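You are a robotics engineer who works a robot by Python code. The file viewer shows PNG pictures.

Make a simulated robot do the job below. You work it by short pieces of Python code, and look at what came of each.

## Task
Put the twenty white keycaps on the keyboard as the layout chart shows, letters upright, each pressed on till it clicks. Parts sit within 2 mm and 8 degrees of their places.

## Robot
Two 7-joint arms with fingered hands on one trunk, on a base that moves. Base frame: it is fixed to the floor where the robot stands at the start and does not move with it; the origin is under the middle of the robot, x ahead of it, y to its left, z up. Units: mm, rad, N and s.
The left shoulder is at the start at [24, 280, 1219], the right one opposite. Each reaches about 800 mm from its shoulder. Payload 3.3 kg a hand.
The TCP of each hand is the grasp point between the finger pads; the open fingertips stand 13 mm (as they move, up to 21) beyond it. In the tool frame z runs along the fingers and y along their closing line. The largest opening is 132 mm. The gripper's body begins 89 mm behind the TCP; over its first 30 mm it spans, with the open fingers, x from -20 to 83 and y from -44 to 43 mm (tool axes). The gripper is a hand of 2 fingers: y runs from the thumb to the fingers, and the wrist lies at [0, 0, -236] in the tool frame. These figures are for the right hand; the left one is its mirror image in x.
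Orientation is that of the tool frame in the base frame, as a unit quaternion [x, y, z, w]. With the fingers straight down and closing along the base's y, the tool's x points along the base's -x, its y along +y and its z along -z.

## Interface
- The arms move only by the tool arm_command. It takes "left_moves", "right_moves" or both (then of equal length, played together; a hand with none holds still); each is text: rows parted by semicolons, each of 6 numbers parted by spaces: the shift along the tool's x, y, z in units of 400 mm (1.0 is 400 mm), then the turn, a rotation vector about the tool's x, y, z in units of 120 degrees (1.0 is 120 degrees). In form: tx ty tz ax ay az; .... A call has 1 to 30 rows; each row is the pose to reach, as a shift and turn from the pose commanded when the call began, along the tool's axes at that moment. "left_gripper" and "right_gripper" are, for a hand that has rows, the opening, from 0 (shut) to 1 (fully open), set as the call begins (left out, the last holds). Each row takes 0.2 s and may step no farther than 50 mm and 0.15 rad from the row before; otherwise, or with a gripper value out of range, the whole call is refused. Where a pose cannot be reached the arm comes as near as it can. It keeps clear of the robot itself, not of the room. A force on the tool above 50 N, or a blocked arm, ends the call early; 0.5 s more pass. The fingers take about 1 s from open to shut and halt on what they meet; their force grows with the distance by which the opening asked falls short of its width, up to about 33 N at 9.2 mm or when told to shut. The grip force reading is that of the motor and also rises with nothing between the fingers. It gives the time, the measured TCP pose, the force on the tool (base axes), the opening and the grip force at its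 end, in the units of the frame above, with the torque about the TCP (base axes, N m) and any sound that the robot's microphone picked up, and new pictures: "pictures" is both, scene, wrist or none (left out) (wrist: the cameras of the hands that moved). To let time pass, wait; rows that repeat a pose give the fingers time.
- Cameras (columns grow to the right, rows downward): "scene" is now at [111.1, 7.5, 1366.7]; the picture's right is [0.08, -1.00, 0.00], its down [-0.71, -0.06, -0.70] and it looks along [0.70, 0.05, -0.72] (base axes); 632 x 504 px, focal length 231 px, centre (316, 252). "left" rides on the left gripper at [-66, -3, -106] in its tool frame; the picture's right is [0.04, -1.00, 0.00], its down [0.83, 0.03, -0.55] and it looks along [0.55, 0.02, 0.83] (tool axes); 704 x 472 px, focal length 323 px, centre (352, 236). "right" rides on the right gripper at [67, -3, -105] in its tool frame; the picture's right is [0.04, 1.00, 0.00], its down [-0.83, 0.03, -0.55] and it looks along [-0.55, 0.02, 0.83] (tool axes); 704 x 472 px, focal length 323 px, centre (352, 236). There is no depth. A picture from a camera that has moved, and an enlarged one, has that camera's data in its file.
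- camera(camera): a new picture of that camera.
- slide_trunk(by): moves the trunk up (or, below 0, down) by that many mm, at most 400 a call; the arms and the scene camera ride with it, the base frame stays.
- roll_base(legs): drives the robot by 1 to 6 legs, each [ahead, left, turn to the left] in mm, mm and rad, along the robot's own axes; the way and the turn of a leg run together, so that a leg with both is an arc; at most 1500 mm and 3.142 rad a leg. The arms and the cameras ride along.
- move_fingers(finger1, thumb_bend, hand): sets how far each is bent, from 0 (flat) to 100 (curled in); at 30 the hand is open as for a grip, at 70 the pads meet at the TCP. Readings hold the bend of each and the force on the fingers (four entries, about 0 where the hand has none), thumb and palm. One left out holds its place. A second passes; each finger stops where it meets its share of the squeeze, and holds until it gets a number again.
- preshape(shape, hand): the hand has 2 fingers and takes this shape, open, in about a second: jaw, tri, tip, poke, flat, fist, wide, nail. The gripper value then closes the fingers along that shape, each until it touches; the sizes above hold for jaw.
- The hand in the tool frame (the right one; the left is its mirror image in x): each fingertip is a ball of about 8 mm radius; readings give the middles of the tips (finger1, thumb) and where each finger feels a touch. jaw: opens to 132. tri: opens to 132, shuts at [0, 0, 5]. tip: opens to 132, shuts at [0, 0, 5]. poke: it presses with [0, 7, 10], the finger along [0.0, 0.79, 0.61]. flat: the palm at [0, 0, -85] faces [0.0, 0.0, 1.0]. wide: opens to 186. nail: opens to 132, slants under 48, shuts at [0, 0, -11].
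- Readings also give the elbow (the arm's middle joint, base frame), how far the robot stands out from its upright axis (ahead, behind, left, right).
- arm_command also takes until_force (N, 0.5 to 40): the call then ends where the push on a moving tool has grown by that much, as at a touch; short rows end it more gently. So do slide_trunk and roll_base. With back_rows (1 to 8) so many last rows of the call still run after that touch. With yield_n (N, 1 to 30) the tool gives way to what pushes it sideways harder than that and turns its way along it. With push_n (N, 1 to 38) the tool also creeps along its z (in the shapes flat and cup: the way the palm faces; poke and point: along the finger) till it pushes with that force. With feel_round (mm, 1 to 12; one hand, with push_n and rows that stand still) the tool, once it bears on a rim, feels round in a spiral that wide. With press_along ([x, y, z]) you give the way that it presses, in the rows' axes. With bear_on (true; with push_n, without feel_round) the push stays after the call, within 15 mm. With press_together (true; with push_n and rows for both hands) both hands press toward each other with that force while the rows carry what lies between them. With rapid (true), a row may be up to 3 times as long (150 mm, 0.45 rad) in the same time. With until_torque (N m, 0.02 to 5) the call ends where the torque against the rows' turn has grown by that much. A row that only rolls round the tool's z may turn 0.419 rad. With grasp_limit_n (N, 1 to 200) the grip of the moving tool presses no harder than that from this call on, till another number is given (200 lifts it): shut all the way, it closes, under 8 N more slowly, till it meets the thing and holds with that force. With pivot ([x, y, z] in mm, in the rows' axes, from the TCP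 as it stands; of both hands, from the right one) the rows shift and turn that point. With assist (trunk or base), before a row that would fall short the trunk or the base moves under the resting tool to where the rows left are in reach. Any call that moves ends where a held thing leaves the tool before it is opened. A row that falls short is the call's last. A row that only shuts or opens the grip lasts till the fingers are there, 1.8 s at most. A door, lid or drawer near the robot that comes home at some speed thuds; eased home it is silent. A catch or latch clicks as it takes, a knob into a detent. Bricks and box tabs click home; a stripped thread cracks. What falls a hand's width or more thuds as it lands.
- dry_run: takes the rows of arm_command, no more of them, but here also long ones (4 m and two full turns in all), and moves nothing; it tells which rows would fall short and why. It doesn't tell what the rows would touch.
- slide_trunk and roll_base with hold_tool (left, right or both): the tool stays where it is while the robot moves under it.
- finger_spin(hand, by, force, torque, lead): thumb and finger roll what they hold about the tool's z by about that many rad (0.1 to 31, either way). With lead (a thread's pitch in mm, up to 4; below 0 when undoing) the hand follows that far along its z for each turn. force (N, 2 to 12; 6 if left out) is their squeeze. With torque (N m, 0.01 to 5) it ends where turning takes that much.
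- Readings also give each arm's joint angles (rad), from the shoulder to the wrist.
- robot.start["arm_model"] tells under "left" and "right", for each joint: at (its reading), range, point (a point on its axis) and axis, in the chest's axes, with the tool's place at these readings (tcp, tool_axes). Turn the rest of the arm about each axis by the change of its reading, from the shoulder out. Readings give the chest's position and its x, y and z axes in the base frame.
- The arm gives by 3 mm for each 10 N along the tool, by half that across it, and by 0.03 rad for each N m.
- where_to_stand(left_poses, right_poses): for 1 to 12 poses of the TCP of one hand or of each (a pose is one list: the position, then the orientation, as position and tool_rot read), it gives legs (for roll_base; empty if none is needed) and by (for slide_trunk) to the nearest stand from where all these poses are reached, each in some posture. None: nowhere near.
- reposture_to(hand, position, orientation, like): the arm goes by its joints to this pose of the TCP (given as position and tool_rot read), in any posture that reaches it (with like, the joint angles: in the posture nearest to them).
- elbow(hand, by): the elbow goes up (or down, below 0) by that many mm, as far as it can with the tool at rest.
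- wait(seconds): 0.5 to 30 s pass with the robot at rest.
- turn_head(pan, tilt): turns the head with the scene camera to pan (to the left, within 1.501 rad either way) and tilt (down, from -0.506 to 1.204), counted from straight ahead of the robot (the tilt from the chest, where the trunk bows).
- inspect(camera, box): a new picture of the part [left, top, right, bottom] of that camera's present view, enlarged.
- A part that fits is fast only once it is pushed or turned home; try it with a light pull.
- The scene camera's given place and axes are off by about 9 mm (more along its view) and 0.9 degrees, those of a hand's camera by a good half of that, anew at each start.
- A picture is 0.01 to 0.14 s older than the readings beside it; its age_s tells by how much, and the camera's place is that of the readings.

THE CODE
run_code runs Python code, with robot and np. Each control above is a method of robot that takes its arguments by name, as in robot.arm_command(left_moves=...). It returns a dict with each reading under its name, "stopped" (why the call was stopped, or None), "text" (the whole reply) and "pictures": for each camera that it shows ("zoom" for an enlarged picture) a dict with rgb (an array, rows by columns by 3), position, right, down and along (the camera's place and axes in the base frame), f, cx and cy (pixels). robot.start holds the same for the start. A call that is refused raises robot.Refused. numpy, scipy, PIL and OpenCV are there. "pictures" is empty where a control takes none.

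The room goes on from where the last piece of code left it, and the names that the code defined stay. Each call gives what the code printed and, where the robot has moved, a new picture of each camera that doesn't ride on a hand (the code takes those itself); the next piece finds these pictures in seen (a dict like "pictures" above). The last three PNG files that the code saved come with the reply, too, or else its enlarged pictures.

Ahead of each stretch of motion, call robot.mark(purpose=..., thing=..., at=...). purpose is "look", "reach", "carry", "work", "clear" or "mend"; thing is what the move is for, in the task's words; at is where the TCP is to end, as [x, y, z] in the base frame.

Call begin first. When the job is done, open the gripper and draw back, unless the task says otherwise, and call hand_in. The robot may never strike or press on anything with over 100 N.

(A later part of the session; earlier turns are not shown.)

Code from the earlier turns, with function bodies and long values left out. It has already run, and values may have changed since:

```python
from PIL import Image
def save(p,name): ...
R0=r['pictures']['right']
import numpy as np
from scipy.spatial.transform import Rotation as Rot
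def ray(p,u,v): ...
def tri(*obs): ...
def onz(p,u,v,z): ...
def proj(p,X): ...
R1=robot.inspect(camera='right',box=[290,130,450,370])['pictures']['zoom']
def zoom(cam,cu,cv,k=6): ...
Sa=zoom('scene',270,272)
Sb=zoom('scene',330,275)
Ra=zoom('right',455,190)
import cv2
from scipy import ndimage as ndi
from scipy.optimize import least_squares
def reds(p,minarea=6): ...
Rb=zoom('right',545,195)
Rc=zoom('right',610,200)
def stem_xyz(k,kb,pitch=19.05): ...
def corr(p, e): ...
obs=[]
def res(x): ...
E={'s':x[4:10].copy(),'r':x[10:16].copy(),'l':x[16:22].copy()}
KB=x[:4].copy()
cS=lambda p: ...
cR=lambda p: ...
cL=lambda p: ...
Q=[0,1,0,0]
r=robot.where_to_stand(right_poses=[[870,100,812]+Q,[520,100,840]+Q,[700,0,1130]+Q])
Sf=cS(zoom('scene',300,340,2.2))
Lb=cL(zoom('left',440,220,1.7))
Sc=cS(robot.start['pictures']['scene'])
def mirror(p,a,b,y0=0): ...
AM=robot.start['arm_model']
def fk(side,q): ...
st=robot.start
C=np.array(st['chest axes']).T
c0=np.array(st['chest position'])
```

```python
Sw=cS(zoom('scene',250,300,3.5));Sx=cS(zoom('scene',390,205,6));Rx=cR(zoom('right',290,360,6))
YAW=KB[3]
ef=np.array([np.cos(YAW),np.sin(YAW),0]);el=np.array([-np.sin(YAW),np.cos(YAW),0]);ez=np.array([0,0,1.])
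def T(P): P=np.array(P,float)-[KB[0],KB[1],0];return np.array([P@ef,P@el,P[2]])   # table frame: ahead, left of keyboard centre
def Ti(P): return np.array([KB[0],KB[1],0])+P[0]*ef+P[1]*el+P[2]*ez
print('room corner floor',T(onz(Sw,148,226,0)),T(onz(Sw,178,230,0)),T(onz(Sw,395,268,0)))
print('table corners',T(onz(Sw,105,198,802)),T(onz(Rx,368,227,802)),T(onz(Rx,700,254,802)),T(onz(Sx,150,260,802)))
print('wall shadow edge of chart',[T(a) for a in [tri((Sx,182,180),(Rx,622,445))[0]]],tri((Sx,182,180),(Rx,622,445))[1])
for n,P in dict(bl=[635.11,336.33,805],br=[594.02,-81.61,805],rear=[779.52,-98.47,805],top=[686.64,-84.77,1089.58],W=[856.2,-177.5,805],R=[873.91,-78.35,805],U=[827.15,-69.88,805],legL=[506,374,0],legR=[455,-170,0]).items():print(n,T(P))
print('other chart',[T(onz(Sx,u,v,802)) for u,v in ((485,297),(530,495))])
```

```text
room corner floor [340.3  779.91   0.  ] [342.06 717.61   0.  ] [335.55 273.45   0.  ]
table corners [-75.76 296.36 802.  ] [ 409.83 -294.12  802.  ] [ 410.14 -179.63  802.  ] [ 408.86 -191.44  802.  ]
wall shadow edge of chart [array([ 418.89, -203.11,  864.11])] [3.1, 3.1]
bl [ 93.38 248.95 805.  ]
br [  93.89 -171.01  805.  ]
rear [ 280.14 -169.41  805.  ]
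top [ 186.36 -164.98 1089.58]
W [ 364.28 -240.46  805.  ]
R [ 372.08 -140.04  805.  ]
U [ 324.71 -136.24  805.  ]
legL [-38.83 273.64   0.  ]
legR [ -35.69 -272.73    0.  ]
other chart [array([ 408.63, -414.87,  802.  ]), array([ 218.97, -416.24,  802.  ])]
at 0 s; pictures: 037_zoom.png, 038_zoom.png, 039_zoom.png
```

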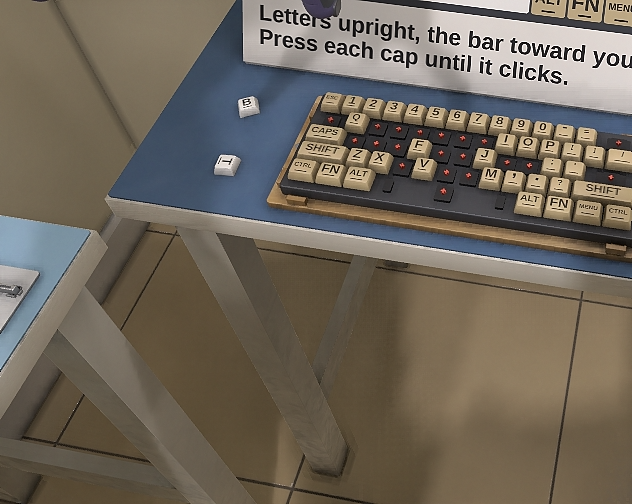

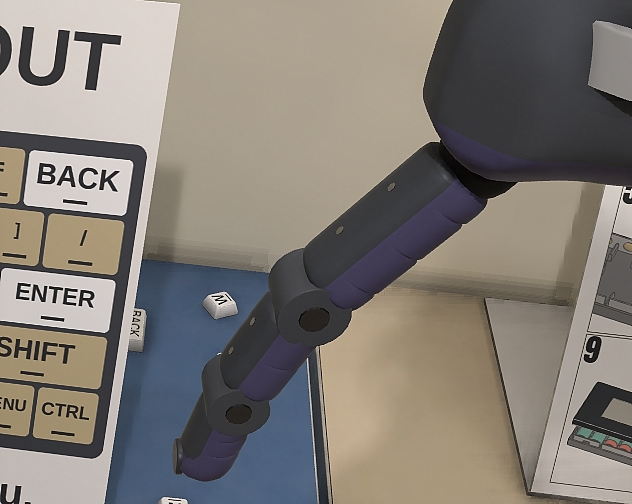

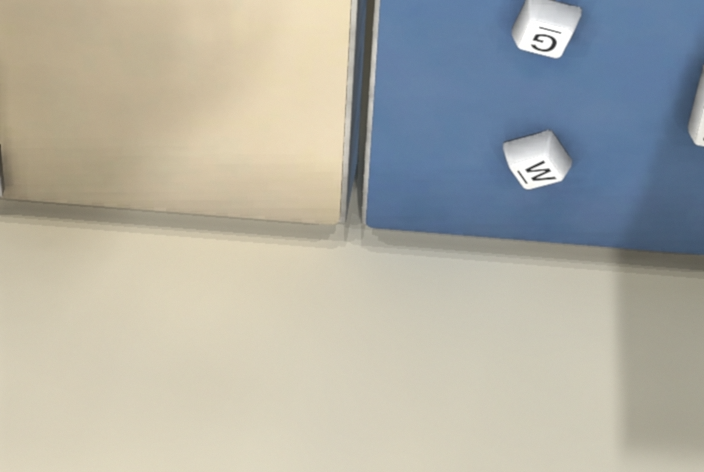

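```python
# left wall from its floor line, back wall from the corner line
print([T(onz(Sw,u,v,0)) for u,v in((18,412),(60,350),(148,228))])
for (p,u,v) in ((Sw,45,3),(Sw,135,155),(Sc,66,32)):
    o,d=ray(p,u,v);o_=T(o);d_=T(o+d)-o_
    print([ (o_+d_*(yy-o_[1])/d_[1]) for yy in (780,795)])
def Rdown(psi,side='right'):
    # psi: base-frame direction in which the camera side points
    if side=='left':psi=psi+np.pi
    c,s=np.cos(psi),np.sin(psi);return np.array([[c,s,0],[s,-c,0],[0,0,-1.]])
def ik(side,P,Rt,q0,iters=60,qpref=None,w=0.0):
    q=np.array(q0,float);rg=np.array(AM[side]['range'])
    for it in range(iters):
        p,Rm,pts,ax=fk(side,q)
        e=np.r_[(P-p)/300,Rot.from_matrix(Rt@Rm.T).as_rotvec()]
        if np.linalg.norm(e)<1e-4 and w==0:break
        J=np.vstack([np.cross(ax,p-pts).T/300,ax.T])
        Wt=np.ones(7)
        for _ in range(3):
            Jw=J*Wt;Ji=Wt[:,None]*(Jw.T@np.linalg.inv(Jw@Jw.T+1e-4*np.eye(6)))
            dq=Ji@e
            if w: dq+=(np.eye(7)-Ji@J)@(Wt*w*(qpref-q))
            bad=((q+dq<rg[:,0]+.01)&(dq<0))|((q+dq>rg[:,1]-.01)&(dq>0))
            if not (bad&(Wt>.5)).any():break
            Wt[bad]=0.01
        n=np.abs(dq).max();dq*=min(1,0.3/max(n,1e-9))
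        q=np.clip(q+dq,rg[:,0],rg[:,1])
    p,Rm,pts,ax=fk(side,q)
    return q,np.linalg.norm(P-p)+200*np.linalg.norm(Rot.from_matrix(Rt@Rm.T).as_rotvec())
ZT=802.
def d_chart(Pt):
    # distance of table-frame points to the tent
    Pt=np.atleast_2d(Pt);a=np.abs(Pt[:,0]-187);z=Pt[:,2]
    A=np.array([0,1090.]);B=np.array([94,ZT]);v=B-A
    q=np.c_[a,z]-A;t=np.clip(q@v/(v@v),0,1);d=np.linalg.norm(q-t[:,None]*v,axis=1)
    inside=(z<1090)&(a<94*(1090-z)/(1090-ZT));d=np.where(inside,0,d)
    dy=np.maximum(0,np.maximum(-172-Pt[:,1],Pt[:,1]-250))
    return np.hypot(d,dy)
def stand(a,l,h,dz):
    hh=h+YAW;Rz=Rot.from_euler('z',hh).as_matrix()
    return Rz@C, Ti([a,l,0])+Rz@np.array([8.5,1,1218.3+dz])
def armpts(side,q,Cc,cc):
    p,Rm,pts,ax=fk(side,q);W=pts@Cc.T+cc
    out=[];rad=[]
    for i,j,r in((1,3,65),(3,4,58),(4,5,50),(5,6,45)):
        for t in np.linspace(0,1,6):out.append(T(W[i]*(1-t)+W[j]*t));rad.append(r)
    return np.array(out),np.array(rad),W
def sols(side,Pt,psiT,Cc,cc,n=12,seed=0):
    rng=np.random.default_rng(seed);rg=np.array(AM[side]['range']);out=[]
    P=Cc.T@(Ti(Pt)-cc);Rt=Cc.T@Rdown(psiT+YAW,side)
    for i in range(n):
        q0=np.array([rng.uniform(-.5,2),rng.uniform(0,1.5),rng.uniform(-1.8,1.8),rng.uniform(.5,2),0,0,0])
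        q,e=ik(side,P,Rt,q0)
        if e<1:
            A,r,W=armpts(side,q,Cc,cc);out.append((round((d_chart(A)-r).min()),q,T(W[3])))
    return out
for (a,l,h,dz) in((-262,0,50,150),(-262,0,62,150)):
    Cc,cc=stand(a,l,np.radians(h),dz);print('stand',a,l,h,dz,'shoulder',T(Cc@np.array([15,-280.7,0])+cc))
    for n,Pt in dict(W=(360,-240,817),R=(366,-140,817),U=(320,-136,817),m0=(315,0,817),m1=(366,0,817),m2=(366,100,817),m3=(315,100,817),BACK=(38,-124,845),TAB=(19,129,845),Y=(-30,-207,817),B=(40,218,817),over=(187,0,1140)).items():
        s_=sols('right',Pt,np.pi,Cc,cc,n=8)
        print(n,len(s_),sorted([o[0] for o in s_]))
```

```text
[array([-35.11, 810.36,   0.  ]), array([ 75.84, 803.62,   0.  ]), array([336. , 777.6,   0. ])]
[array([395.77, 780.  , 534.84]), array([408.95, 795.  , 521.08])]
[array([398.31, 780.  , 153.7 ]), array([411.53, 795.  , 133.65])]
[array([ 421.87,  780.  , 1301.9 ]), array([ 435.48,  795.  , 1300.8 ])]
stand -262 0 50 150 shoulder [ -32.63 -161.79 1368.06]
W 7 [30, 54, 87, 88, 91, 104, 104]
R 8 [-34, -19, 10, 51, 83, 85, 89, 90]
U 8 [-51, -26, 1, 40, 53, 53, 53, 53]
m0 8 [-49, -47, -31, -5, 48, 48, 48, 48]
m1 8 [-19, -16, 8, 13, 64, 67, 73, 75]
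m2 0 []
m3 8 [-34, -20, -16, -2, 31, 31, 46, 46]
BACK 5 [28, 29, 34, 58, 58]
TAB 6 [38, 47, 58, 63, 85, 95]
Y 7 [106, 136, 136, 136, 136, 136, 136]
B 6 [29, 35, 52, 66, 66, 66]
over 7 [186, 186, 186, 186, 186, 186, 186]
stand -262 0 62 150 shoulder [  -4.01 -110.57 1368.06]
W 7 [-20, 2, 89, 94, 94, 107, 107]
R 7 [-51, 0, 55, 97, 97, 97, 97]
U 7 [-58, -58, 52, 53, 53, 53, 53]
m0 7 [-58, -49, -21, 48, 48, 48, 48]
m1 7 [-41, -38, 4, 83, 96, 97, 97]
m2 8 [-31, -24, -1, 10, 74, 79, 81, 81]
m3 7 [-51, -35, -8, 48, 48, 48, 48]
BACK 7 [23, 27, 32, 38, 71, 77, 77]
TAB 6 [57, 60, 68, 72, 88, 95]
Y 7 [51, 130, 136, 136, 136, 136, 136]
B 6 [19, 21, 40, 55, 66, 66]
over 0 []
at 0 s; pictures: none, as the robot has not moved
```

```python
def brief(r,side='right'):
    print('t',r.get('time'),'stop',r['stopped'],'pos',np.array(r[side+'_position']),'T',T(r[side+'_position']),'F',r[side+'_ft_force'],'open',r[side+'_opening'],'grip',r[side+'_finger_force'])
    ex=[l for l in r['text'].split('\n') if not l.startswith(('left_','right_','time','trunk','robot x','stands','chest','head'))]
    if ex:print('   ',ex)
th=np.radians(52)+YAW;D=Ti([-266,0,0])[:2]
V=np.array([[np.sin(th),-(1-np.cos(th))],[1-np.cos(th),np.sin(th)]])/th
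leg=np.linalg.solve(V,D);print(D,th,leg)
robot.mark(purpose='reach',thing='keycap T',at=[510,309,960])
r=robot.slide_trunk(by=150);brief(r)
r=robot.roll_base(legs=[[float(leg[0]),float(leg[1]),float(th)]]);print(r['text'])
```

```text
[252.84 124.2 ] 0.8083587163531729 [289.12  15.17]
t 2.4 stop None pos [ 385.4 -140.4 1264.4] T [-107.88 -250.17 1264.4 ] F [-0.7, 0.5, -0.3] open 132.0 grip 0.1
time: 5.6
left_position: [388.4, 559.5, 1250.1]
left_tool_rot: [-0.378, 0.926, -0.001, 0.0]
left_ft_force: [0.0, -0.2, -0.3]
left_ft_torque: [0.02, 0.0, -0.02]
left_opening: 131.8
left_finger_force: 0.0
left_shape: jaw
left_bend: [30.0, 30.0]
left_finger forces: [0.1, 0.1, 0.1, 0.0, 0.0, 0.1]
left_fingertips: [[-0.3, 73.8, 5.2], [-0.3, -75.5, 4.8]]
left_joint angles: [2.279, 0.353, -1.983, 1.552, -1.459, 0.656, -2.044]
left_elbow: [173.0, 541.9, 1545.9]
right_position: [624.2, 288.5, 1264.0]
right_tool_rot: [-0.379, 0.925, -0.002, -0.001]
right_ft_force: [-0.7, 0.8, -0.8]
right_ft_torque: [0.0, -0.02, 0.0]
right_opening: 132.0
right_finger_force: 0.1
right_shape: jaw
right_bend: [30.0, 30.0]
right_finger forces: [0.0, 0.0, 0.0, 0.0, 0.1, 0.0]
right_fingertips: [[-0.8, 74.6, 4.5], [0.8, -74.2, 4.6]]
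right_joint angles: [2.292, 0.18, -1.871, 1.531, -1.463, 0.709, 1.281]
right_elbow: [640.7, 73.4, 1551.8]
trunk travel left (down, up): [-650.0, 111.0]
robot x, y, heading: [249.3, 117.6, 0.776]
stands out: [500.0, 289.0, 428.0, 369.0]
chest position: [254.3, 123.5, 1368.0]
chest axes: [[0.7131, 0.701, -0.0061], [-0.7011, 0.7131, -0.0005], [0.004, 0.0046, 1.0]]
head pan, tilt: [0.079, 0.796]
at 6 s; pictures: scene
```

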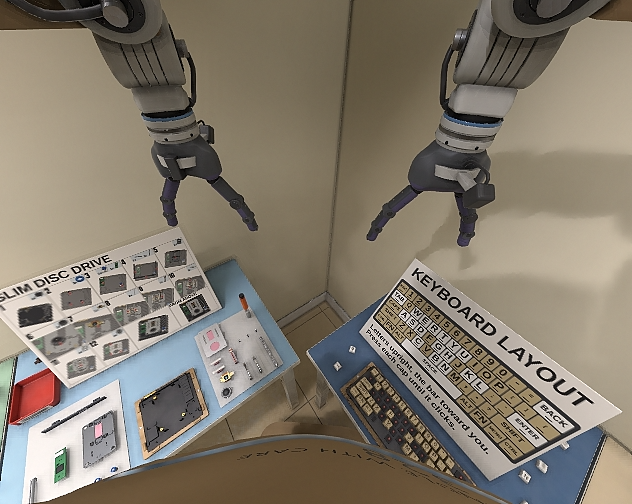

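```python
last=r
R2=robot.camera(camera='right')['pictures']['right'];save(R2,'a.png')
S3=zoom('scene',365,375,6);save(S3,'b.png')
Sc2=seen['scene']
print(T(onz(cS(Sc2),327,300,0)))
S4=zoom('scene',325,300,6);save(S4,'c.png')
```

```text
[411.89 766.32   0.  ]
at 6 s; pictures: a.png, b.png, c.png
```

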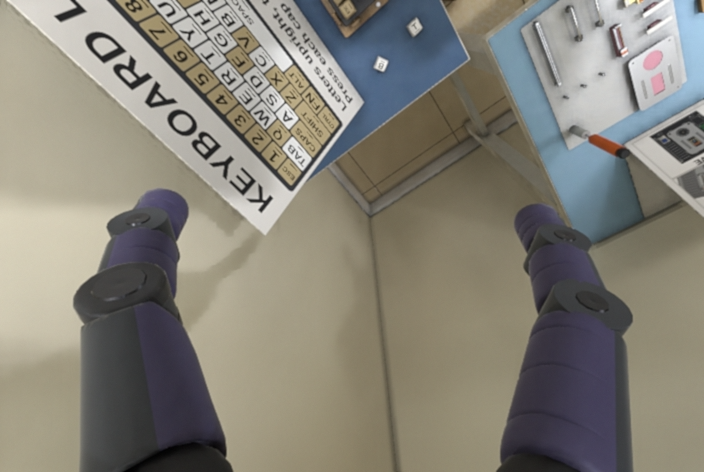

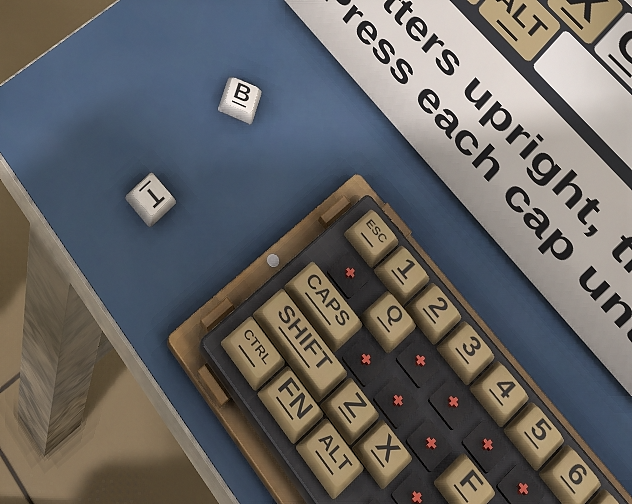

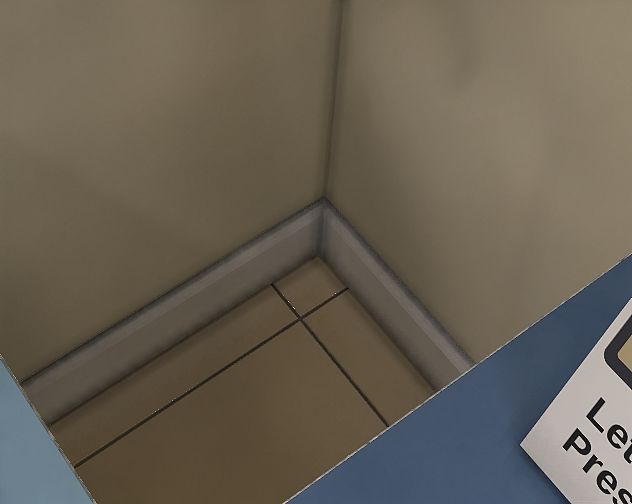

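```python
from scipy.spatial.transform import Slerp
def pose(r,side='right'): return np.array(r[side+'_position'],float),Rot.from_quat(r[side+'_tool_rot']).as_matrix()
def psi_of(Rm,side='right'):
    v=Rm[:,0]*(1 if side=='right' else -1);return np.arctan2(v[1],v[0])
def rows_txt(P0,R0,poses):
    out=[]
    for P,Rm in poses:
        t=R0.T@(P-P0)/400;a=Rot.from_matrix(R0.T@Rm).as_rotvec()/np.radians(120)
        out.append(' '.join('%.5f'%v for v in np.r_[t,a]))
    return '; '.join(out)
def blend(W,rad=60,n=12):
    # W: rows of [x,y,z,psi,tilt_x,tilt_y]; round the corners
    W=np.array(W,float);out=[W[0]]
    for i in range(1,len(W)-1):
        a,b,c=W[i-1],W[i],W[i+1];la=np.linalg.norm((b-a)[:3]);lc=np.linalg.norm((c-b)[:3])
        ri=rad[i-1] if np.ndim(rad) else rad
        fa=min(ri/max(la,1e-6),.5 if i>1 else .9);fc=min(ri/max(lc,1e-6),.5 if i<len(W)-2 else .9)
        p0=b+(a-b)*fa;p2=b+(c-b)*fc
        for t in np.linspace(0,1,n):out.append((1-t)**2*p0+2*t*(1-t)*b+t*t*p2)
    out.append(W[-1]);return np.array(out)
def RW(w,side='right'): return Rot.from_rotvec([w[4],w[5],0]).as_matrix()@Rdown(w[3],side)
def sample(W,rad=60,vmax=46,wmax=.14,v0=.35,v1=.25):
    B=blend(W,rad);d=np.diff(B,axis=0)
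    ds=np.maximum(np.linalg.norm(d[:,:3],axis=1)/vmax,np.linalg.norm(d[:,3:],axis=1)/wmax);s=np.r_[0,np.cumsum(ds)];L=s[-1]
    for n in range(1,200):
        i=np.arange(n);st=np.minimum(1,np.minimum(v0+.35*i,v1+.3*(n-1-i)))
        if st.sum()>=L:break
    ss=np.cumsum(st)*L/st.sum()
    return np.array([[np.interp(v,s,B[:,k]) for k in range(6)] for v in ss])
def wnow(side='right',r=None):
    P,Rm=pose(r or last,side);z=Rm[:,2]
    v=np.cross([0,0,-1.],z);tl=v/max(np.linalg.norm(v),1e-12)*np.arcsin(min(1,np.linalg.norm(v)))
    R0=Rot.from_rotvec(tl).as_matrix().T@Rm
    return np.r_[P,psi_of(R0,side),tl[0],tl[1]]
def near(a,ref): return ref+(a-ref+np.pi)%(2*np.pi)-np.pi
def chest(r=None):
    r=r or last;return np.array(r['chest axes']).T,np.array(r['chest position'])
def simulate(S,side='right',q=None,show=True):
    Cc,cc=chest();q=np.array(last[side+'_joint angles']) if q is None else q;mn=1e9;me=0
    for w in S:
        q,e=ik(side,Cc.T@(w[:3]-cc),Cc.T@RW(w,side),q);A,r_,Wp=armpts(side,q,Cc,cc);mn=min(mn,(d_chart(A)-r_).min());me=max(me,e)
    if show:print('sim q',q,'elbow',T(Wp[3]),'min clear',round(mn),'max err',round(me,1))
    return q
def dry(S,side='right'):
    P0,R0=pose(last,side)
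    return robot.dry_run(**{side+'_moves':rows_txt(P0,R0,[(w[:3],RW(w,side)) for w in S])})
PT=onz(cS(S3),152,198,810);print('T cap',PT,T(PT),'TAB stem',T(onz(cS(S3),350,272,830)),T(stem_xyz('TAB',KB)))
a,b=onz(cS(S3),141,195,811),onz(cS(S3),153,182,811);print(np.degrees(np.arctan2(*(b-a)[[1,0]])))
w0=wnow();w0[3]=near(w0[3],np.radians(225));print(w0)
for psi in (85,265):
    S=sample([w0,[PT[0],PT[1],1000,np.radians(psi),0,0],[PT[0],PT[1],880,np.radians(psi),0,0]]);print(len(S));q=simulate(S);print(dry(S)['text'])
    Pk=stem_xyz('T',KB)
    simulate(sample([S[-1],[Pk[0],Pk[1],880,np.radians(psi+90),0,0]]),q=q)
```

```text
T cap [509.79 308.2  810.  ] [-28.54 208.54 810.  ] TAB stem [ 19.14 128.56 830.  ] [ 19.05 128.59 830.29]
2.405267966567271
[ 624.2   288.5  1264.      3.92   -0.      0.  ]
22
sim q [ 0.22 -0.18 -0.6   1.47 -0.14 -1.75  1.63] elbow [ -38.25  -60.27 1096.94] min clear 87 max err 122.9
right hand would fall short: row 12, 13, 14, 15, 16, 17, 18, 19, 20, 21, 22 (row 12: joint 5, 7 at its end (1 is at the shoulder); short by 12.0 mm and 0.105 rad; the last pose is in reach with the trunk moved by -50.0 mm; with assist the robot looks for a place from which the rows are in reach)
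right fingertips at the last pose, as now bent (base frame): [[582.0, 301.0, 877.0], [435.0, 314.0, 876.0]]
sim q [-0.32 -0.18 -0.01  2.09 -0.73 -1.83 -0.05] elbow [-120.1  -185.33 1088.11] min clear 106 max err 0.0
12
sim q [ 1.43 -0.2  -2.27  1.37 -0.89 -0.01  0.9 ] elbow [  77.54   93.73 1311.88] min clear 151 max err 0.0
every row is in reach
right fingertips at the last pose, as now bent (base frame): [[435.0, 314.0, 876.0], [582.0, 301.0, 877.0]]
sim q [ 1.52  0.14 -2.55  2.1  -0.67 -0.48 -0.53] elbow [ 165.16   37.39 1329.99] min clear 106 max err 0.0
at 6 s; pictures: scene
```

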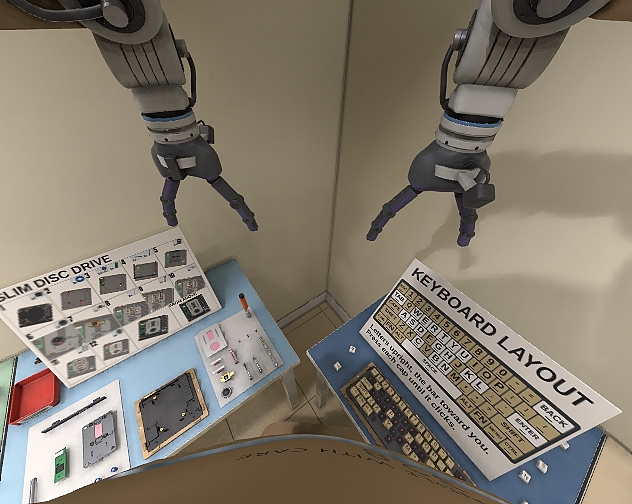

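```python
LOG=[]
def go(S,side='right',grip=None,quiet=False,**kw):
    global last
    P0,R0=pose(last,side)
    a={side+'_moves':rows_txt(P0,R0,[(w[:3],RW(w,side)) for w in S])}
    if grip is not None:a[side+'_gripper']=float(grip)
    r=robot.arm_command(**a,**kw);last=r;LOG.append(r)
    if not quiet:
        brief(r,side);w=wnow(side);print('    err',w[:3]-S[-1][:3],np.degrees([near(w[3],S[-1][3])-S[-1][3],w[4]-S[-1][4],w[5]-S[-1][5]]),'q',np.array(r[side+'_joint angles']),'elbow',T(r[side+'_elbow']))
    return r
def hz(cu,cv,k,side='right'):
    p=zoom(side,cu,cv,k) if k>1 else robot.camera(camera=side)['pictures'][side]
    p=dict(p);p['P'],p['R']=pose(last,side);p['side']=side;return p
robot.mark(purpose='reach',thing='keycap T',at=[float(PT[0]),float(PT[1]),815])
psi=np.radians(272.4)
S=sample([w0,[PT[0]+10,PT[1],1060,psi-.2,0,0],[PT[0],PT[1],890,psi,0,0]],rad=120)
r=go(S,grip=36/132);print(r['text'])
H1=hz(0,0,1);save(H1,'a.png');H1z=hz(*proj(cR(H1),PT),6);save(H1z,'b.png')
S5=zoom('scene',*proj(cS(seen['scene']),[PT[0],PT[1],880]),6);save(S5,'c.png')
```

```text
t 8.8 stop None pos [507.1 307.9 893.4] T [-31.19 207.98 893.4 ] F [0.4, 0.4, -1.4] open 35.7 grip 0.1
    ["right joints allow a turn about the tool's z of: [2.618, -1.571]"]
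    err [-2.69 -0.3   3.4 ] [-0.29  0.08 -0.08] q [ 1.41 -0.14 -2.13  1.41 -1.01 -0.08  0.75] elbow [  91.49   85.12 1309.4 ]
time: 8.8
left_position: [388.4, 559.1, 1249.1]
left_tool_rot: [-0.378, 0.926, -0.001, 0.0]
left_ft_force: [-0.5, -0.3, -0.5]
left_ft_torque: [-0.01, 0.02, 0.03]
left_opening: 131.8
left_finger_force: 0.1
left_shape: jaw
left_bend: [30.0, 30.0]
left_finger forces: [0.0, 0.0, 0.0, 0.1, 0.0, 0.1]
left_fingertips: [[-0.3, 73.8, 5.2], [-0.3, -75.5, 4.8]]
left_joint angles: [2.281, 0.353, -1.981, 1.553, -1.459, 0.656, -2.044]
left_elbow: [174.3, 541.9, 1545.0]
right_position: [507.1, 307.9, 893.4]
right_tool_rot: [0.72, -0.694, 0.0, -0.001]
right_ft_force: [0.4, 0.4, -1.4]
right_ft_torque: [-0.02, -0.01, -0.02]
right_opening: 35.7
right_finger_force: 0.1
right_shape: jaw
right_bend: [59.0, 59.0]
right_finger forces: [0.1, 0.1, 0.0, 0.0, 0.0, 0.0]
right_fingertips: [[-0.4, 26.1, 5.1], [0.1, -27.0, 5.1]]
right_joint angles: [1.414, -0.145, -2.133, 1.414, -1.014, -0.08, 0.752]
right_elbow: [617.0, 173.5, 1309.4]
right joints allow a turn about the tool's z of: [2.618, -1.571]
trunk travel left (down, up): [-650.0, 111.0]
robot x, y, heading: [249.2, 117.5, 0.776]
stands out: [499.0, 289.0, 429.0, 338.0]
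chest position: [253.3, 122.7, 1367.7]
chest axes: [[0.7132, 0.7009, -0.0059], [-0.7009, 0.7132, -0.0009], [0.0036, 0.0048, 1.0]]
head pan, tilt: [0.079, 0.796]
at 9 s; pictures: scene, a.png, b.png, c.png
```

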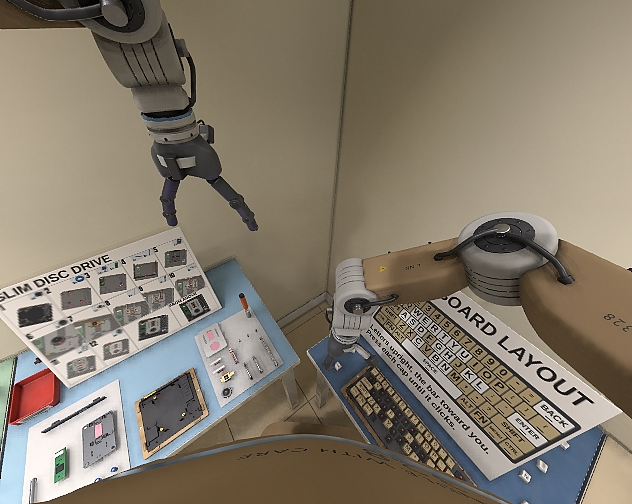

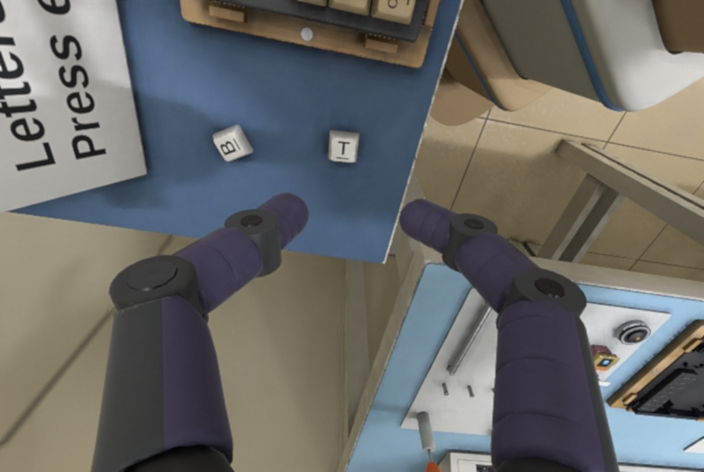

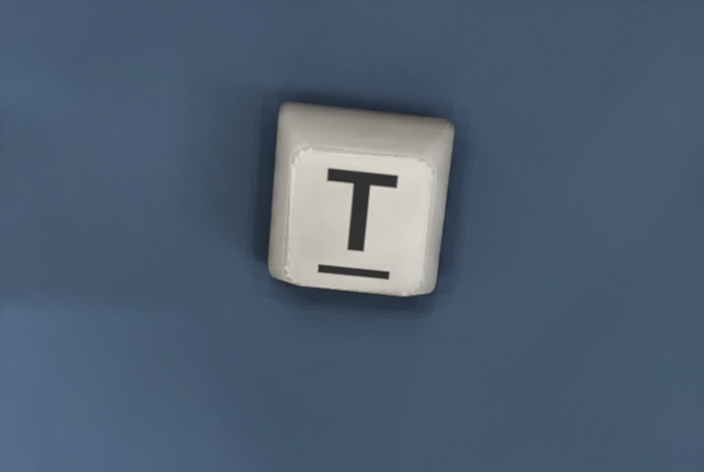

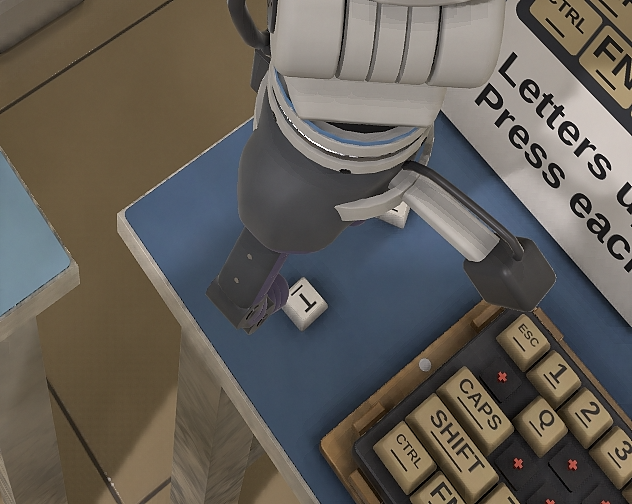

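```python
F1=hz(288,212,6);F2=hz(420,218,6);H1d=hz(307,36,6);H1b=hz(231,143,6)
save(F1,'a.png');save(F2,'b.png');save(H1d,'c.png')
Pm,Rm=pose(last)
for p in (H1,):print(Rm.T@(p['position']-Pm),Rm.T@p['right'],Rm.T@p['down'],Rm.T@p['along'])
tips=np.array(last['right_fingertips'])
for p in(F1,F2):print(proj(p,tips@Rm.T+Pm),proj(cR(p),tips@Rm.T+Pm))
print(F1['f']*8/np.linalg.norm(tips[0]-[67,-3,-105]))
```

```text
[  65.69   -2.63 -106.39] [ 0.04  1.   -0.  ] [-0.83  0.03 -0.55] [-0.55  0.02  0.83]
[[1121.32  292.11]
 [ 325.56  259.49]] [[1093.66  291.26]
 [ 289.56  260.23]]
[[ 329.72  256.11]
 [-466.04  223.49]] [[ 302.06  255.26]
 [-502.04  224.23]]
117.25719373143588
at 9 s; pictures: a.png, b.png, c.png
```

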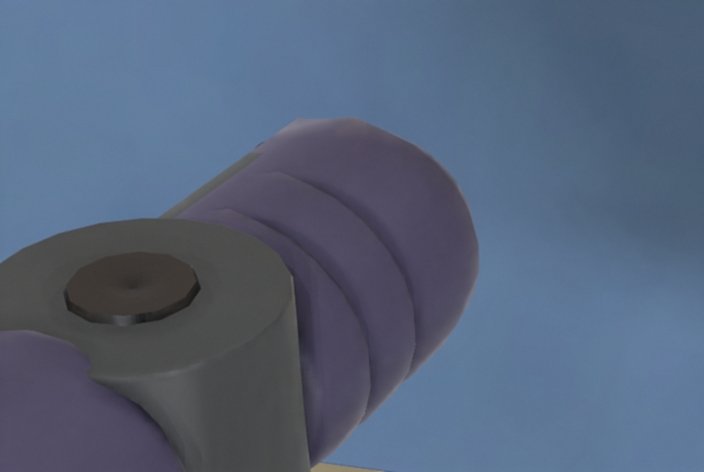

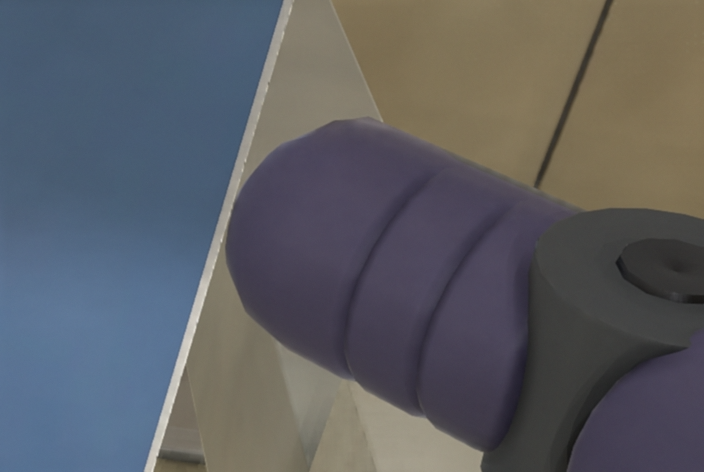

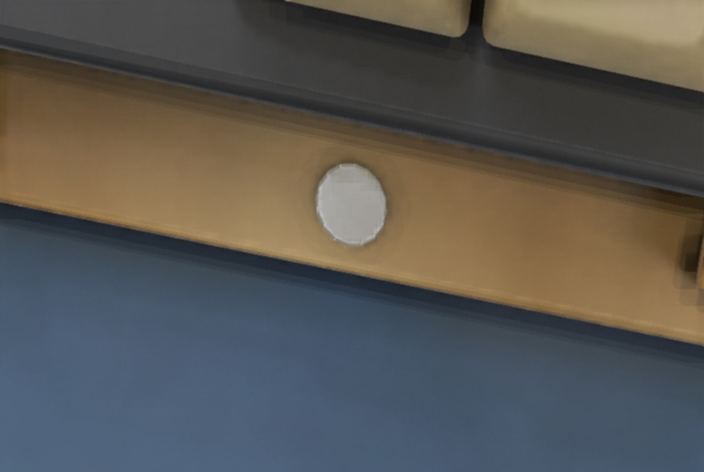

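```python
r_=robot.camera(camera='right');print(r_.keys());print(r_['text'])
np.set_printoptions(precision=4)
for i in range(3):
    p=robot.camera(camera='right')['pictures']['right'];print(p['position'],p['right'],p['down'],p['along'],p['age_s'])
print(last['right_position'],last['right_tool_rot'])
Pm,Rm=pose(robot.start);p=R0;print(Rm.T@(p['position']-Pm),Rm.T@p['right'],Rm.T@p['down'],Rm.T@p['along'])
Pm,Rm=pose(last);p=H1;print(Rm.T@(p['position']-Pm),Rm.T@p['right'],Rm.T@p['down'],Rm.T@p['along'])
np.set_printoptions(precision=2)
print(robot.start['text'][-1500:])
```

```text
dict_keys(['stopped', 'text', 'taken', 'pictures'])
taken
[512.  242.2 999.7] [-0.9971 -0.0761  0.0008] [-0.0629  0.8294  0.5552] [-0.0429  0.5535 -0.8317] 0.092
[512.  242.2 999.7] [-0.9971 -0.0761  0.0008] [-0.0629  0.8294  0.5552] [-0.0429  0.5535 -0.8317] 0.092
[512.  242.2 999.7] [-0.9971 -0.0761  0.0008] [-0.0629  0.8294  0.5552] [-0.0429  0.5535 -0.8317] 0.092
[507.1, 307.9, 893.4] [0.72, -0.694, 0.0, -0.001]
[  67.3085   -2.0344 -106.1656] [0.041  0.9992 0.0004] [-0.8319  0.0344 -0.5539] [-0.5534  0.0224  0.8326]
[  65.6881   -2.6345 -106.3876] [ 0.0394  0.9992 -0.0023] [-0.8319  0.0316 -0.5541] [-0.5535  0.0237  0.8324]
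time: 0.0
left_position: [407.2, 218.8, 1098.7]
left_tool_rot: [0.0, 1.0, 0.0, -0.001]
left_ft_force: [0.0, -0.5, -0.5]
left_ft_torque: [0.01, -0.01, 0.03]
left_opening: 131.8
left_finger_force: 0.0
left_shape: jaw
left_bend: [30.0, 30.0]
left_finger forces: [0.1, 0.0, 0.2, 0.0, 0.0, 0.0]
left_fingertips: [[-0.3, 73.8, 5.2], [-0.3, -75.5, 4.8]]
left_joint angles: [2.299, 0.363, -1.97, 1.576, -1.461, 0.651, -2.026]
left_elbow: [241.9, 356.6, 1392.7]
right_position: [384.8, -141.1, 1114.6]
right_tool_rot: [0.001, 1.0, 0.0, -0.001]
right_ft_force: [0.7, 0.0, 0.1]
right_ft_torque: [-0.04, -0.03, -0.03]
right_opening: 132.0
right_finger_force: 0.1
right_shape: jaw
right_bend: [30.0, 30.0]
right_finger forces: [0.0, 0.0, 0.0, 0.0, 0.0, 0.0]
right_fingertips: [[-0.8, 74.6, 4.5], [0.8, -74.2, 4.6]]
right_joint angles: [2.313, 0.188, -1.859, 1.553, -1.461, 0.705, 1.299]
right_elbow: [249.4, -306.4, 1405.5]
trunk travel left (down, up): [-500.0, 261.0]
robot x, y, heading: [-1.4, -0.5, 0.003]
stands out: [499.0, 280.0, 430.0, 371.0]
chest position: [7.1, 0.5, 1218.3]
chest axes: [[0.9997, 0.0, -0.0236], [0.0, 1.0, -0.0004], [0.0236, 0.0004, 0.9997]]
head pan, tilt: [0.079, 0.796]
at 9 s; pictures: none, as the robot has not moved
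```

```python
def orth(M):U,_,Vt=np.linalg.svd(M);return U@Vt
CN={'right':(np.array([66.6,-2.6,-105.4]),orth(np.array([[.040,.9992,-.001],[-.8319,.033,-.554],[-.5535,.023,.8325]]).T))}
def camR(p):return orth(np.stack([p['right'],p['down'],p['along']],1).astype(float))
def handpose(p):
    c,Rc_=CN[p.get('side','right')];Rh=camR(p)@Rc_.T;Rh=orth(Rh+p['R']);Ph=(np.array(p['position'])-Rh@c+p['P'])/2
    return Ph,Rh
def nrm(p,u,v):return np.array([(u-p['cx'])/p['f'],(v-p['cy'])/p['f']])
def blob(p,u,v,rad,dark=True,frac=.5):
    a=np.asarray(p['rgb']).astype(float).mean(2);y0,y1,x0,x1=max(int(v-rad),0),int(v+rad+1),max(int(u-rad),0),int(u+rad+1)
    b=a[y0:y1,x0:x1];b=-b if dark else b
    ref=b[int(v)-y0-1:int(v)-y0+2,int(u)-x0-1:int(u)-x0+2].max();bg=np.percentile(b,30 if dark else 45)
    lab,n=ndi.label(b>bg+(ref-bg)*frac);l=lab[int(v)-y0-1:int(v)-y0+2,int(u)-x0-1:int(u)-x0+2].max()
    ys,xs=np.nonzero(lab==l);return xs.mean()+x0+.5,ys.mean()+y0+.5,len(ys)
for p in (Ra,Rb,Rc,R1,R0):p['P'],p['R']=pose(robot.start);p['side']='right'
save(H1b,'a.png')
print(blob(H1z,353,272,45),blob(H1d,352,204,70,False),blob(S3,273,261,12,False),blob(Rc,665,243,20),blob(Ra,62,213,22,False),blob(Sb,406,308,9,False))
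print(reds(S3))
Image.fromarray(np.hstack([cv2.resize(np.asarray(p['rgb'])[v-30:v+30,u-30:u+30],(360,360),interpolation=cv2.INTER_CUBIC) for p,u,v in((S3,150,198),(S3,241,98),(Sa,44,270),(Sa,80,170))])).save('b.png')
```

```text
(np.float64(353.4540441176471), np.float64(271.92463235294116), 544) (np.float64(351.2170441001192), np.float64(205.6456495828367), 4195) (np.float64(272.9710743801653), np.float64(260.400826446281), 121) (np.float64(666.472602739726), np.float64(242.5958904109589), 73) (np.float64(62.01566265060241), np.float64(213.93614457831325), 415) (np.float64(406.6375), np.float64(307.7125), 80)
[[350.42 272.75  53.  ]
 [366.57 358.85  55.  ]
 [420.62 360.28  64.  ]
 [398.27 400.23  56.  ]
 [453.6  401.55  63.  ]
 [431.1  442.77  63.  ]
 [487.79 444.11  69.  ]
 [523.37 488.53  68.  ]
 [416.89 497.12  72.  ]]
at 9 s; pictures: a.png, b.png
```

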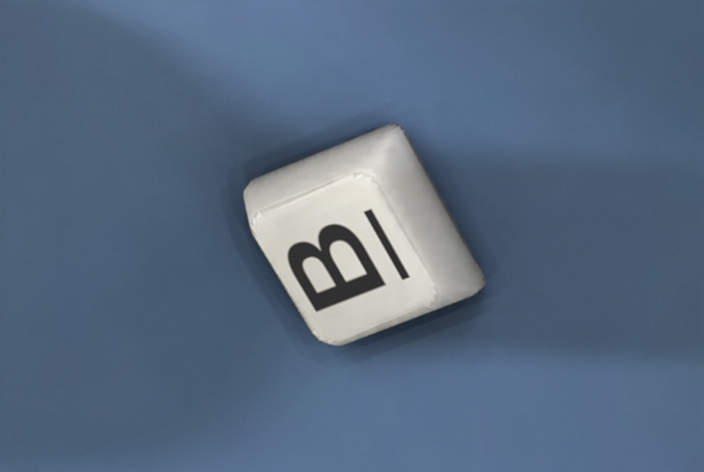

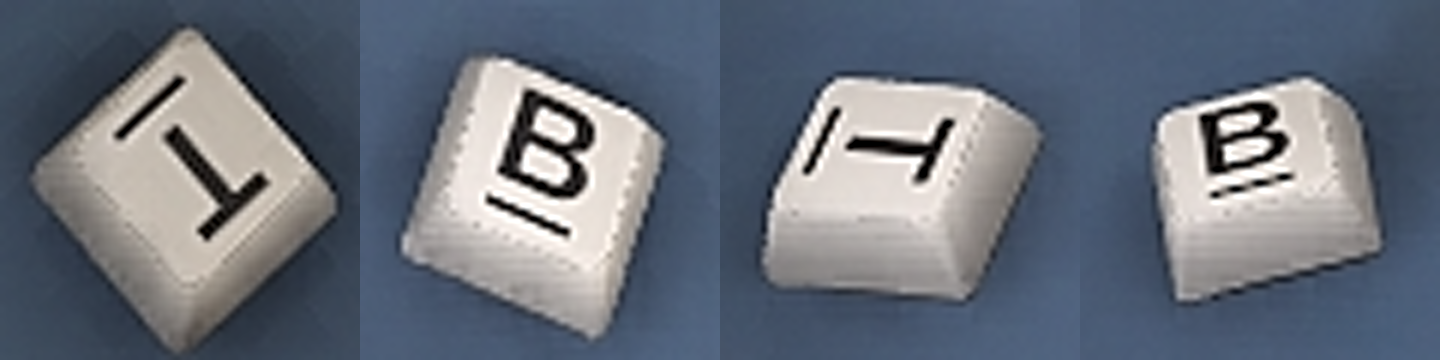

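```python
OBS=[]   # (view id, picture, feature name, u, v, sigma px)
for c,p,k,u,v in obs:
    if c=='s':OBS.append(('s0',p,k,u,v,.7))
    if c=='r':OBS.append(('r0',p,k,u,v,1.))
for k,(u,v,_) in zip('TAB A W S E D R T C'.split(),reds(S3)):OBS.append(('s1',S3,k,u,v,.7))
OBS+=[('r1',H1z,'_Tbar',353.5,271.9,.5),('r0',Rc,'_Tbar',666.5,242.6,.7),('s1',S3,'_Tbar',120+150/6,168+107/6,.5),('s0',Sa,'_Tbar',14+(822-720)/6,240+141/6,.5),
 ('r1',H1b,'_Bbar',*blob(H1b,387,244,45)[:2],.5),('s1',S3,'_Bbar',211+(528-360)/6,68+217/6,.5),('s0',Sa,'_Bbar',50+(1251-1080)/6,140+186/6,.5),
 ('r1',H1d,'_dotL',351.2,204.6,1),('s1',S3,'_dotL',273,260.4,.5),('r0',Ra,'_dotR',62,213.9,.7),('s0',Sb,'_dotR',406.6,307.7,.5)]
TIPS=[(F1,357,245,-1,26.5),(F2,347,240,1,26.5)]
def BA(OBS,TIPS,x0=None,side='right',show=True):
    views=sorted({o[0] for o in OBS});free=sorted({o[2] for o in OBS if o[2][0]=='_'})
    vp={o[0]:o[1] for o in OBS};base={v:(handpose(vp[v]) if v[0]!='s' else (np.array(vp[v]['position']),camR(vp[v]))) for v in views}
    nv=len(views);N=np.array([nrm(o[1],o[3],o[4]) for o in OBS]);sg=np.array([o[5]/o[1]['f'] for o in OBS])
    idx={v:[i for i,o in enumerate(OBS) if o[0]==v] for v in views}
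    c0_,Rc0=CN[side]
    def unpack(x):
        return x[:5],x[5:11],x[11:17],x[17:17+6*nv].reshape(nv,6),dict(zip(free,x[17+6*nv:].reshape(-1,3)))
    def res(x):
        kb,es,eh,pn,fp=unpack(x);out=np.zeros((len(OBS),2))
        ch=c0_+Rc0@eh[:3];Rh=Rc0@Rot.from_rotvec(eh[3:]).as_matrix()
        for j,v in enumerate(views):
            Pb,Rb_=base[v];Pb=Pb+pn[j,:3];Rb_=Rb_@Rot.from_rotvec(pn[j,3:]).as_matrix()
            if v[0]=='s':Pc=Pb+Rb_@es[:3];Rcm=Rb_@Rot.from_rotvec(es[3:]).as_matrix()
            else:Pc=Pb+Rb_@ch;Rcm=Rb_@Rh
            X=np.array([fp[OBS[i][2]] if OBS[i][2][0]=='_' else stem_xyz(OBS[i][2],kb,kb[4]) for i in idx[v]])
            Y=(X-Pc)@Rcm;out[idx[v]]=(Y[:,:2]/Y[:,2:]-N[idx[v]])/sg[idx[v]][:,None]
        r=[out.ravel(),es[:3]/6,es[3:]/np.radians(.6),eh[:3]/3,eh[3:]/np.radians(.35),(pn[:,:3]/.5).ravel(),(pn[:,3:]/np.radians(.1)).ravel(),[(kb[4]-19.05)/.1]]
        for p,u,v,s_,y in TIPS:
            Y=(np.array([0,s_*y,5.])-ch)@Rh;r.append((Y[:2]/Y[2]-nrm(p,u,v))*p['f']/6)
        return np.concatenate(r)
    x=np.r_[KB,19.05,E['s'],np.zeros(6+6*nv),np.concatenate([onz(vp[[o for o in OBS if o[2]==f][0][0]],*proj(vp[[o for o in OBS if o[2]==f][0][0]],onz([o for o in OBS if o[2]==f][0][1],*[o for o in OBS if o[2]==f][0][3:5],812)),812) for f in free]) if free else []]
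    s=least_squares(res,x,x_scale='jac',loss='soft_l1',f_scale=2);kb,es,eh,pn,fp=unpack(s.x)
    cov=np.linalg.inv(s.jac.T@s.jac);sd=np.sqrt(np.diag(cov))
    if show:
        print('kb',kb[:3],np.degrees(kb[3]),kb[4],'sd',sd[:3]);print('scene',es[:3],np.degrees(es[3:]));print('hand',eh[:3],np.degrees(eh[3:]),'sd',sd[11:14],np.degrees(sd[14:17]))
        print('rms',np.sqrt(np.mean(s.fun[:2*len(OBS)]**2)),'tips',s.fun[-2*len(TIPS):] if TIPS else '','pose noise',pn[:,:3].std(),np.degrees(pn[:,3:].std()));print({k:T(v) for k,v in fp.items()})
    return kb,es,eh,fp,(c0_+Rc0@eh[:3],Rc0@Rot.from_rotvec(eh[3:]).as_matrix())
kb,es,eh,fp,cam=BA(OBS,TIPS);print(cam[0]);_=BA(OBS,[])
```

```text
kb [519.81  96.01 830.9 ] -5.631018858404571 19.015898392186955 sd [0.74 0.7  1.46]
scene [-1.62  2.06 -9.64] [-1.08  0.94 -0.16]
hand [-2.34  2.88 -1.77] [0.24 0.51 0.06] sd [0.43 0.56 1.23] [0.21 0.14 0.16]
rms 0.3809269032878895 tips [-0.35  0.42  0.36 -0.31] pose noise 0.03326644239760794 0.021329869024923117
{'_Bbar': array([ 37.34, 216.07, 811.43]), '_Tbar': array([-25.85, 213.44, 811.61]), '_dotL': array([  2.21, 153.21, 810.71]), '_dotR': array([   2.67, -156.32,  810.87])}
[  65.09   -4.88 -108.46]
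kb [519.76  95.65 827.39] -5.698332639885147 19.01760247575767 sd [1.21 1.46 3.04]
scene [-1.65  4.27 -7.25] [-1.1   0.99 -0.11]
hand [-2.47  0.7   0.97] [0.25 0.48 0.13] sd [1.31 2.11 2.54] [0.22 0.18 0.22]
rms 0.3793622071374881 tips  pose noise 0.02653520831692353 0.020366618107535657
{'_Bbar': array([ 37.6 , 215.72, 807.87]), '_Tbar': array([-25.62, 213.16, 808.09]), '_dotL': array([  2.38, 152.89, 807.16]), '_dotR': array([   2.46, -156.69,  807.38])}
at 9 s; pictures: none, as the robot has not moved
```

```python
from scipy.spatial import ConvexHull
CAM={'right':cam};E['s']=es;KB0=KB.copy();KBF=kb[:4].copy()
def tcam(p):
    # the picture's camera in the tool frame
    c,Rc_=CAM[p['side']];q=dict(p);q['position']=c;q['right'],q['down'],q['along']=Rc_.T;return q
def wcam(p):
    c,Rc_=CAM[p['side']];Ph,Rh=handpose(p);q=dict(p);q['position']=Ph+Rh@c;q['right'],q['down'],q['along']=(Rh@Rc_).T;return q
def rrect(hx,hy,r,z,n=5):
    out=[]
    for k,(sx,sy) in enumerate(((1,1),(-1,1),(-1,-1),(1,-1))):
        for a in np.linspace(0,np.pi/2,n)+k*np.pi/2:out.append([sx*(hx-r)+r*np.cos(a),sy*(hy-r)+r*np.sin(a),z])
    return np.array(out)
# cap frame: x to the right, y to the back (letter up), z up, origin in the middle of the top face
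DIM=dict(a=9.,rb=1.,t=7.,rt=1.5,h=9.,bar=5.3,blen=7.)
WID={'TAB':1.5,'BACK':2,'ENTER':2.25,'SPACE':6.25}
def capverts(k,D=None):
    D=D or DIM;ex=(WID.get(k,1)-1)*19.05/2
    return np.vstack([rrect(D['a']+ex,D['a'],D['rb'],-D['h']),rrect(D['t']+ex,D['t'],D['rt'],0)])
def hulldist(uv,pts):
    eq=ConvexHull(uv).equations;return (pts@eq[:,:2].T+eq[:,2]).max(1)
def capmask(p,u,v):
    a=np.asarray(p['rgb']).astype(float);a=cv2.GaussianBlur(a,(0,0),.8)
    m=(a[...,0]>0.86*a[...,2])&(a[...,0]>70)
    lab,n=ndi.label(ndi.binary_opening(m,iterations=2));lab=np.array(lab)
    d=[np.hypot(*(np.array(ndi.center_of_mass(lab==i))[::-1]-[u,v]))+(1e4 if (lab==i).sum()<300 else 0) for i in range(1,n+1)]
    return ndi.binary_fill_holes(lab==1+int(np.argmin(d)))
def subedge(p,m,step=3):
    # contour of the mask, moved to the steepest change of the red channel
    c=max(cv2.findContours(m.astype(np.uint8),cv2.RETR_EXTERNAL,cv2.CHAIN_APPROX_NONE)[0],key=len)[:,0].astype(float)
    cs=ndi.gaussian_filter1d(c,4,axis=0,mode='wrap');t=np.roll(cs,-2,0)-np.roll(cs,2,0);t/=np.linalg.norm(t,axis=1)[:,None]+1e-9;n=np.c_[t[:,1],-t[:,0]]
    if ((cs-cs.mean(0))*n).sum()<0:n=-n
    g=cv2.GaussianBlur(np.asarray(p['rgb'])[...,0].astype(float),(0,0),.8);s=np.arange(-5,5.01,.25);out=[]
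    for a,b in zip(cs[::step],n[::step]):
        L=a+s[:,None]*b;pr=ndi.map_coordinates(g,[L[:,1],L[:,0]],order=1,mode='nearest');d=-np.gradient(pr);d=np.clip(d-.5*d.max(),0,None)
        if d.sum()>0:out.append(a+b*(d@s)/d.sum()+.5)
    return np.array(out)
def barfeat(p,u,v,rad=90):
    a=np.asarray(p['rgb']).astype(float).mean(2);y0,y1,x0,x1=max(int(v-rad),0),int(v+rad+1),max(int(u-rad),0),int(u+rad+1)
    b=a[y0:y1,x0:x1];iv,iu=int(v)-y0,int(u)-x0;loc=b[max(iv-14,0):iv+15,max(iu-14,0):iu+15]
    th=(b[iv-2:iv+3,iu-2:iu+3].min()+np.percentile(loc,75))/2
    lab,n=ndi.label(b<th);l=lab[iv-2:iv+3,iu-2:iu+3].max();ys,xs=np.nonzero(lab==l);Pp=np.c_[xs+x0+.5,ys+y0+.5]
    c=Pp.mean(0);w,V=np.linalg.eigh(np.cov(Pp.T));hl=np.sqrt(3*w[1]);return np.array([c-V[:,1]*hl,c+V[:,1]*hl])
data=[]
for p,c_,b_ in((H1z,(360,200),(353,272)),(H1b,(360,235),(387,244))):
    e_=subedge(p,capmask(p,*c_));data.append((wcam(p),e_,barfeat(p,*b_)));print(len(e_),data[-1][2])
def Rz(a):return Rot.from_euler('z',a).as_matrix()
def barres(uv,b):
    d1=(uv-b).ravel();d2=(uv[::-1]-b).ravel();return d1 if d1@d1<d2@d2 else d2
def res(x):
    D=dict(zip(('a','rb','t','rt','h','bar','blen'),x[:7]));out=[]
    for i,(q,e_,b) in enumerate(data):
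        X=np.r_[x[7+3*i:9+3*i],811.5];Rk=Rz(x[9+3*i])
        out.append(hulldist(proj(q,capverts('T',D)@Rk.T+X),e_))
        out.append(4*barres(proj(q,np.array([[-D['blen']/2,-D['bar'],0],[D['blen']/2,-D['bar'],0]])@Rk.T+X),b))
    return np.concatenate(out)
pb=onz(data[1][0],330,260,811.5)
s=least_squares(res,np.r_[list(DIM.values()),PT[:2],np.pi,pb[:2],np.radians(-65)],loss='soft_l1');print(s.x[:7],s.x[7:9],np.degrees(s.x[9]),s.x[10:12],np.degrees(s.x[12]),np.sqrt(np.mean(s.fun**2)))
DIM=dict(zip(('a','rb','t','rt','h','bar','blen'),s.x[:7]))
def overlay(q,k,X,Rk,img=None):
    im=np.ascontiguousarray(np.asarray(q['rgb']).astype(np.uint8)).copy() if img is None else img;uv=proj(q,capverts(k)@Rk.T+X)-.5
    for part,col in((uv[:20],(255,0,0)),(uv[20:],(0,200,0))):cv2.polylines(im,[np.round(part*8).astype(np.int32)],True,col,1,cv2.LINE_AA,3)
    return im
Image.fromarray(np.hstack([overlay(data[i][0],'T',np.r_[s.x[7+3*i:9+3*i],811.5],Rz(s.x[9+3*i]))[60:400,190:530] for i in(0,1)])).resize((1360,680),Image.LANCZOS).save('a.png')
```

```text
223 [[388.91 275.56]
 [318.08 268.27]]
211 [[367.46 210.64]
 [406.09 278.24]]
[9.04 0.89 6.96 1.28 7.83 4.95 7.22] [512.73 307.84] 178.31169513718544 [580.46 311.25] -65.00814033151313 0.8262644303519462
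at 9 s; pictures: a.png
```

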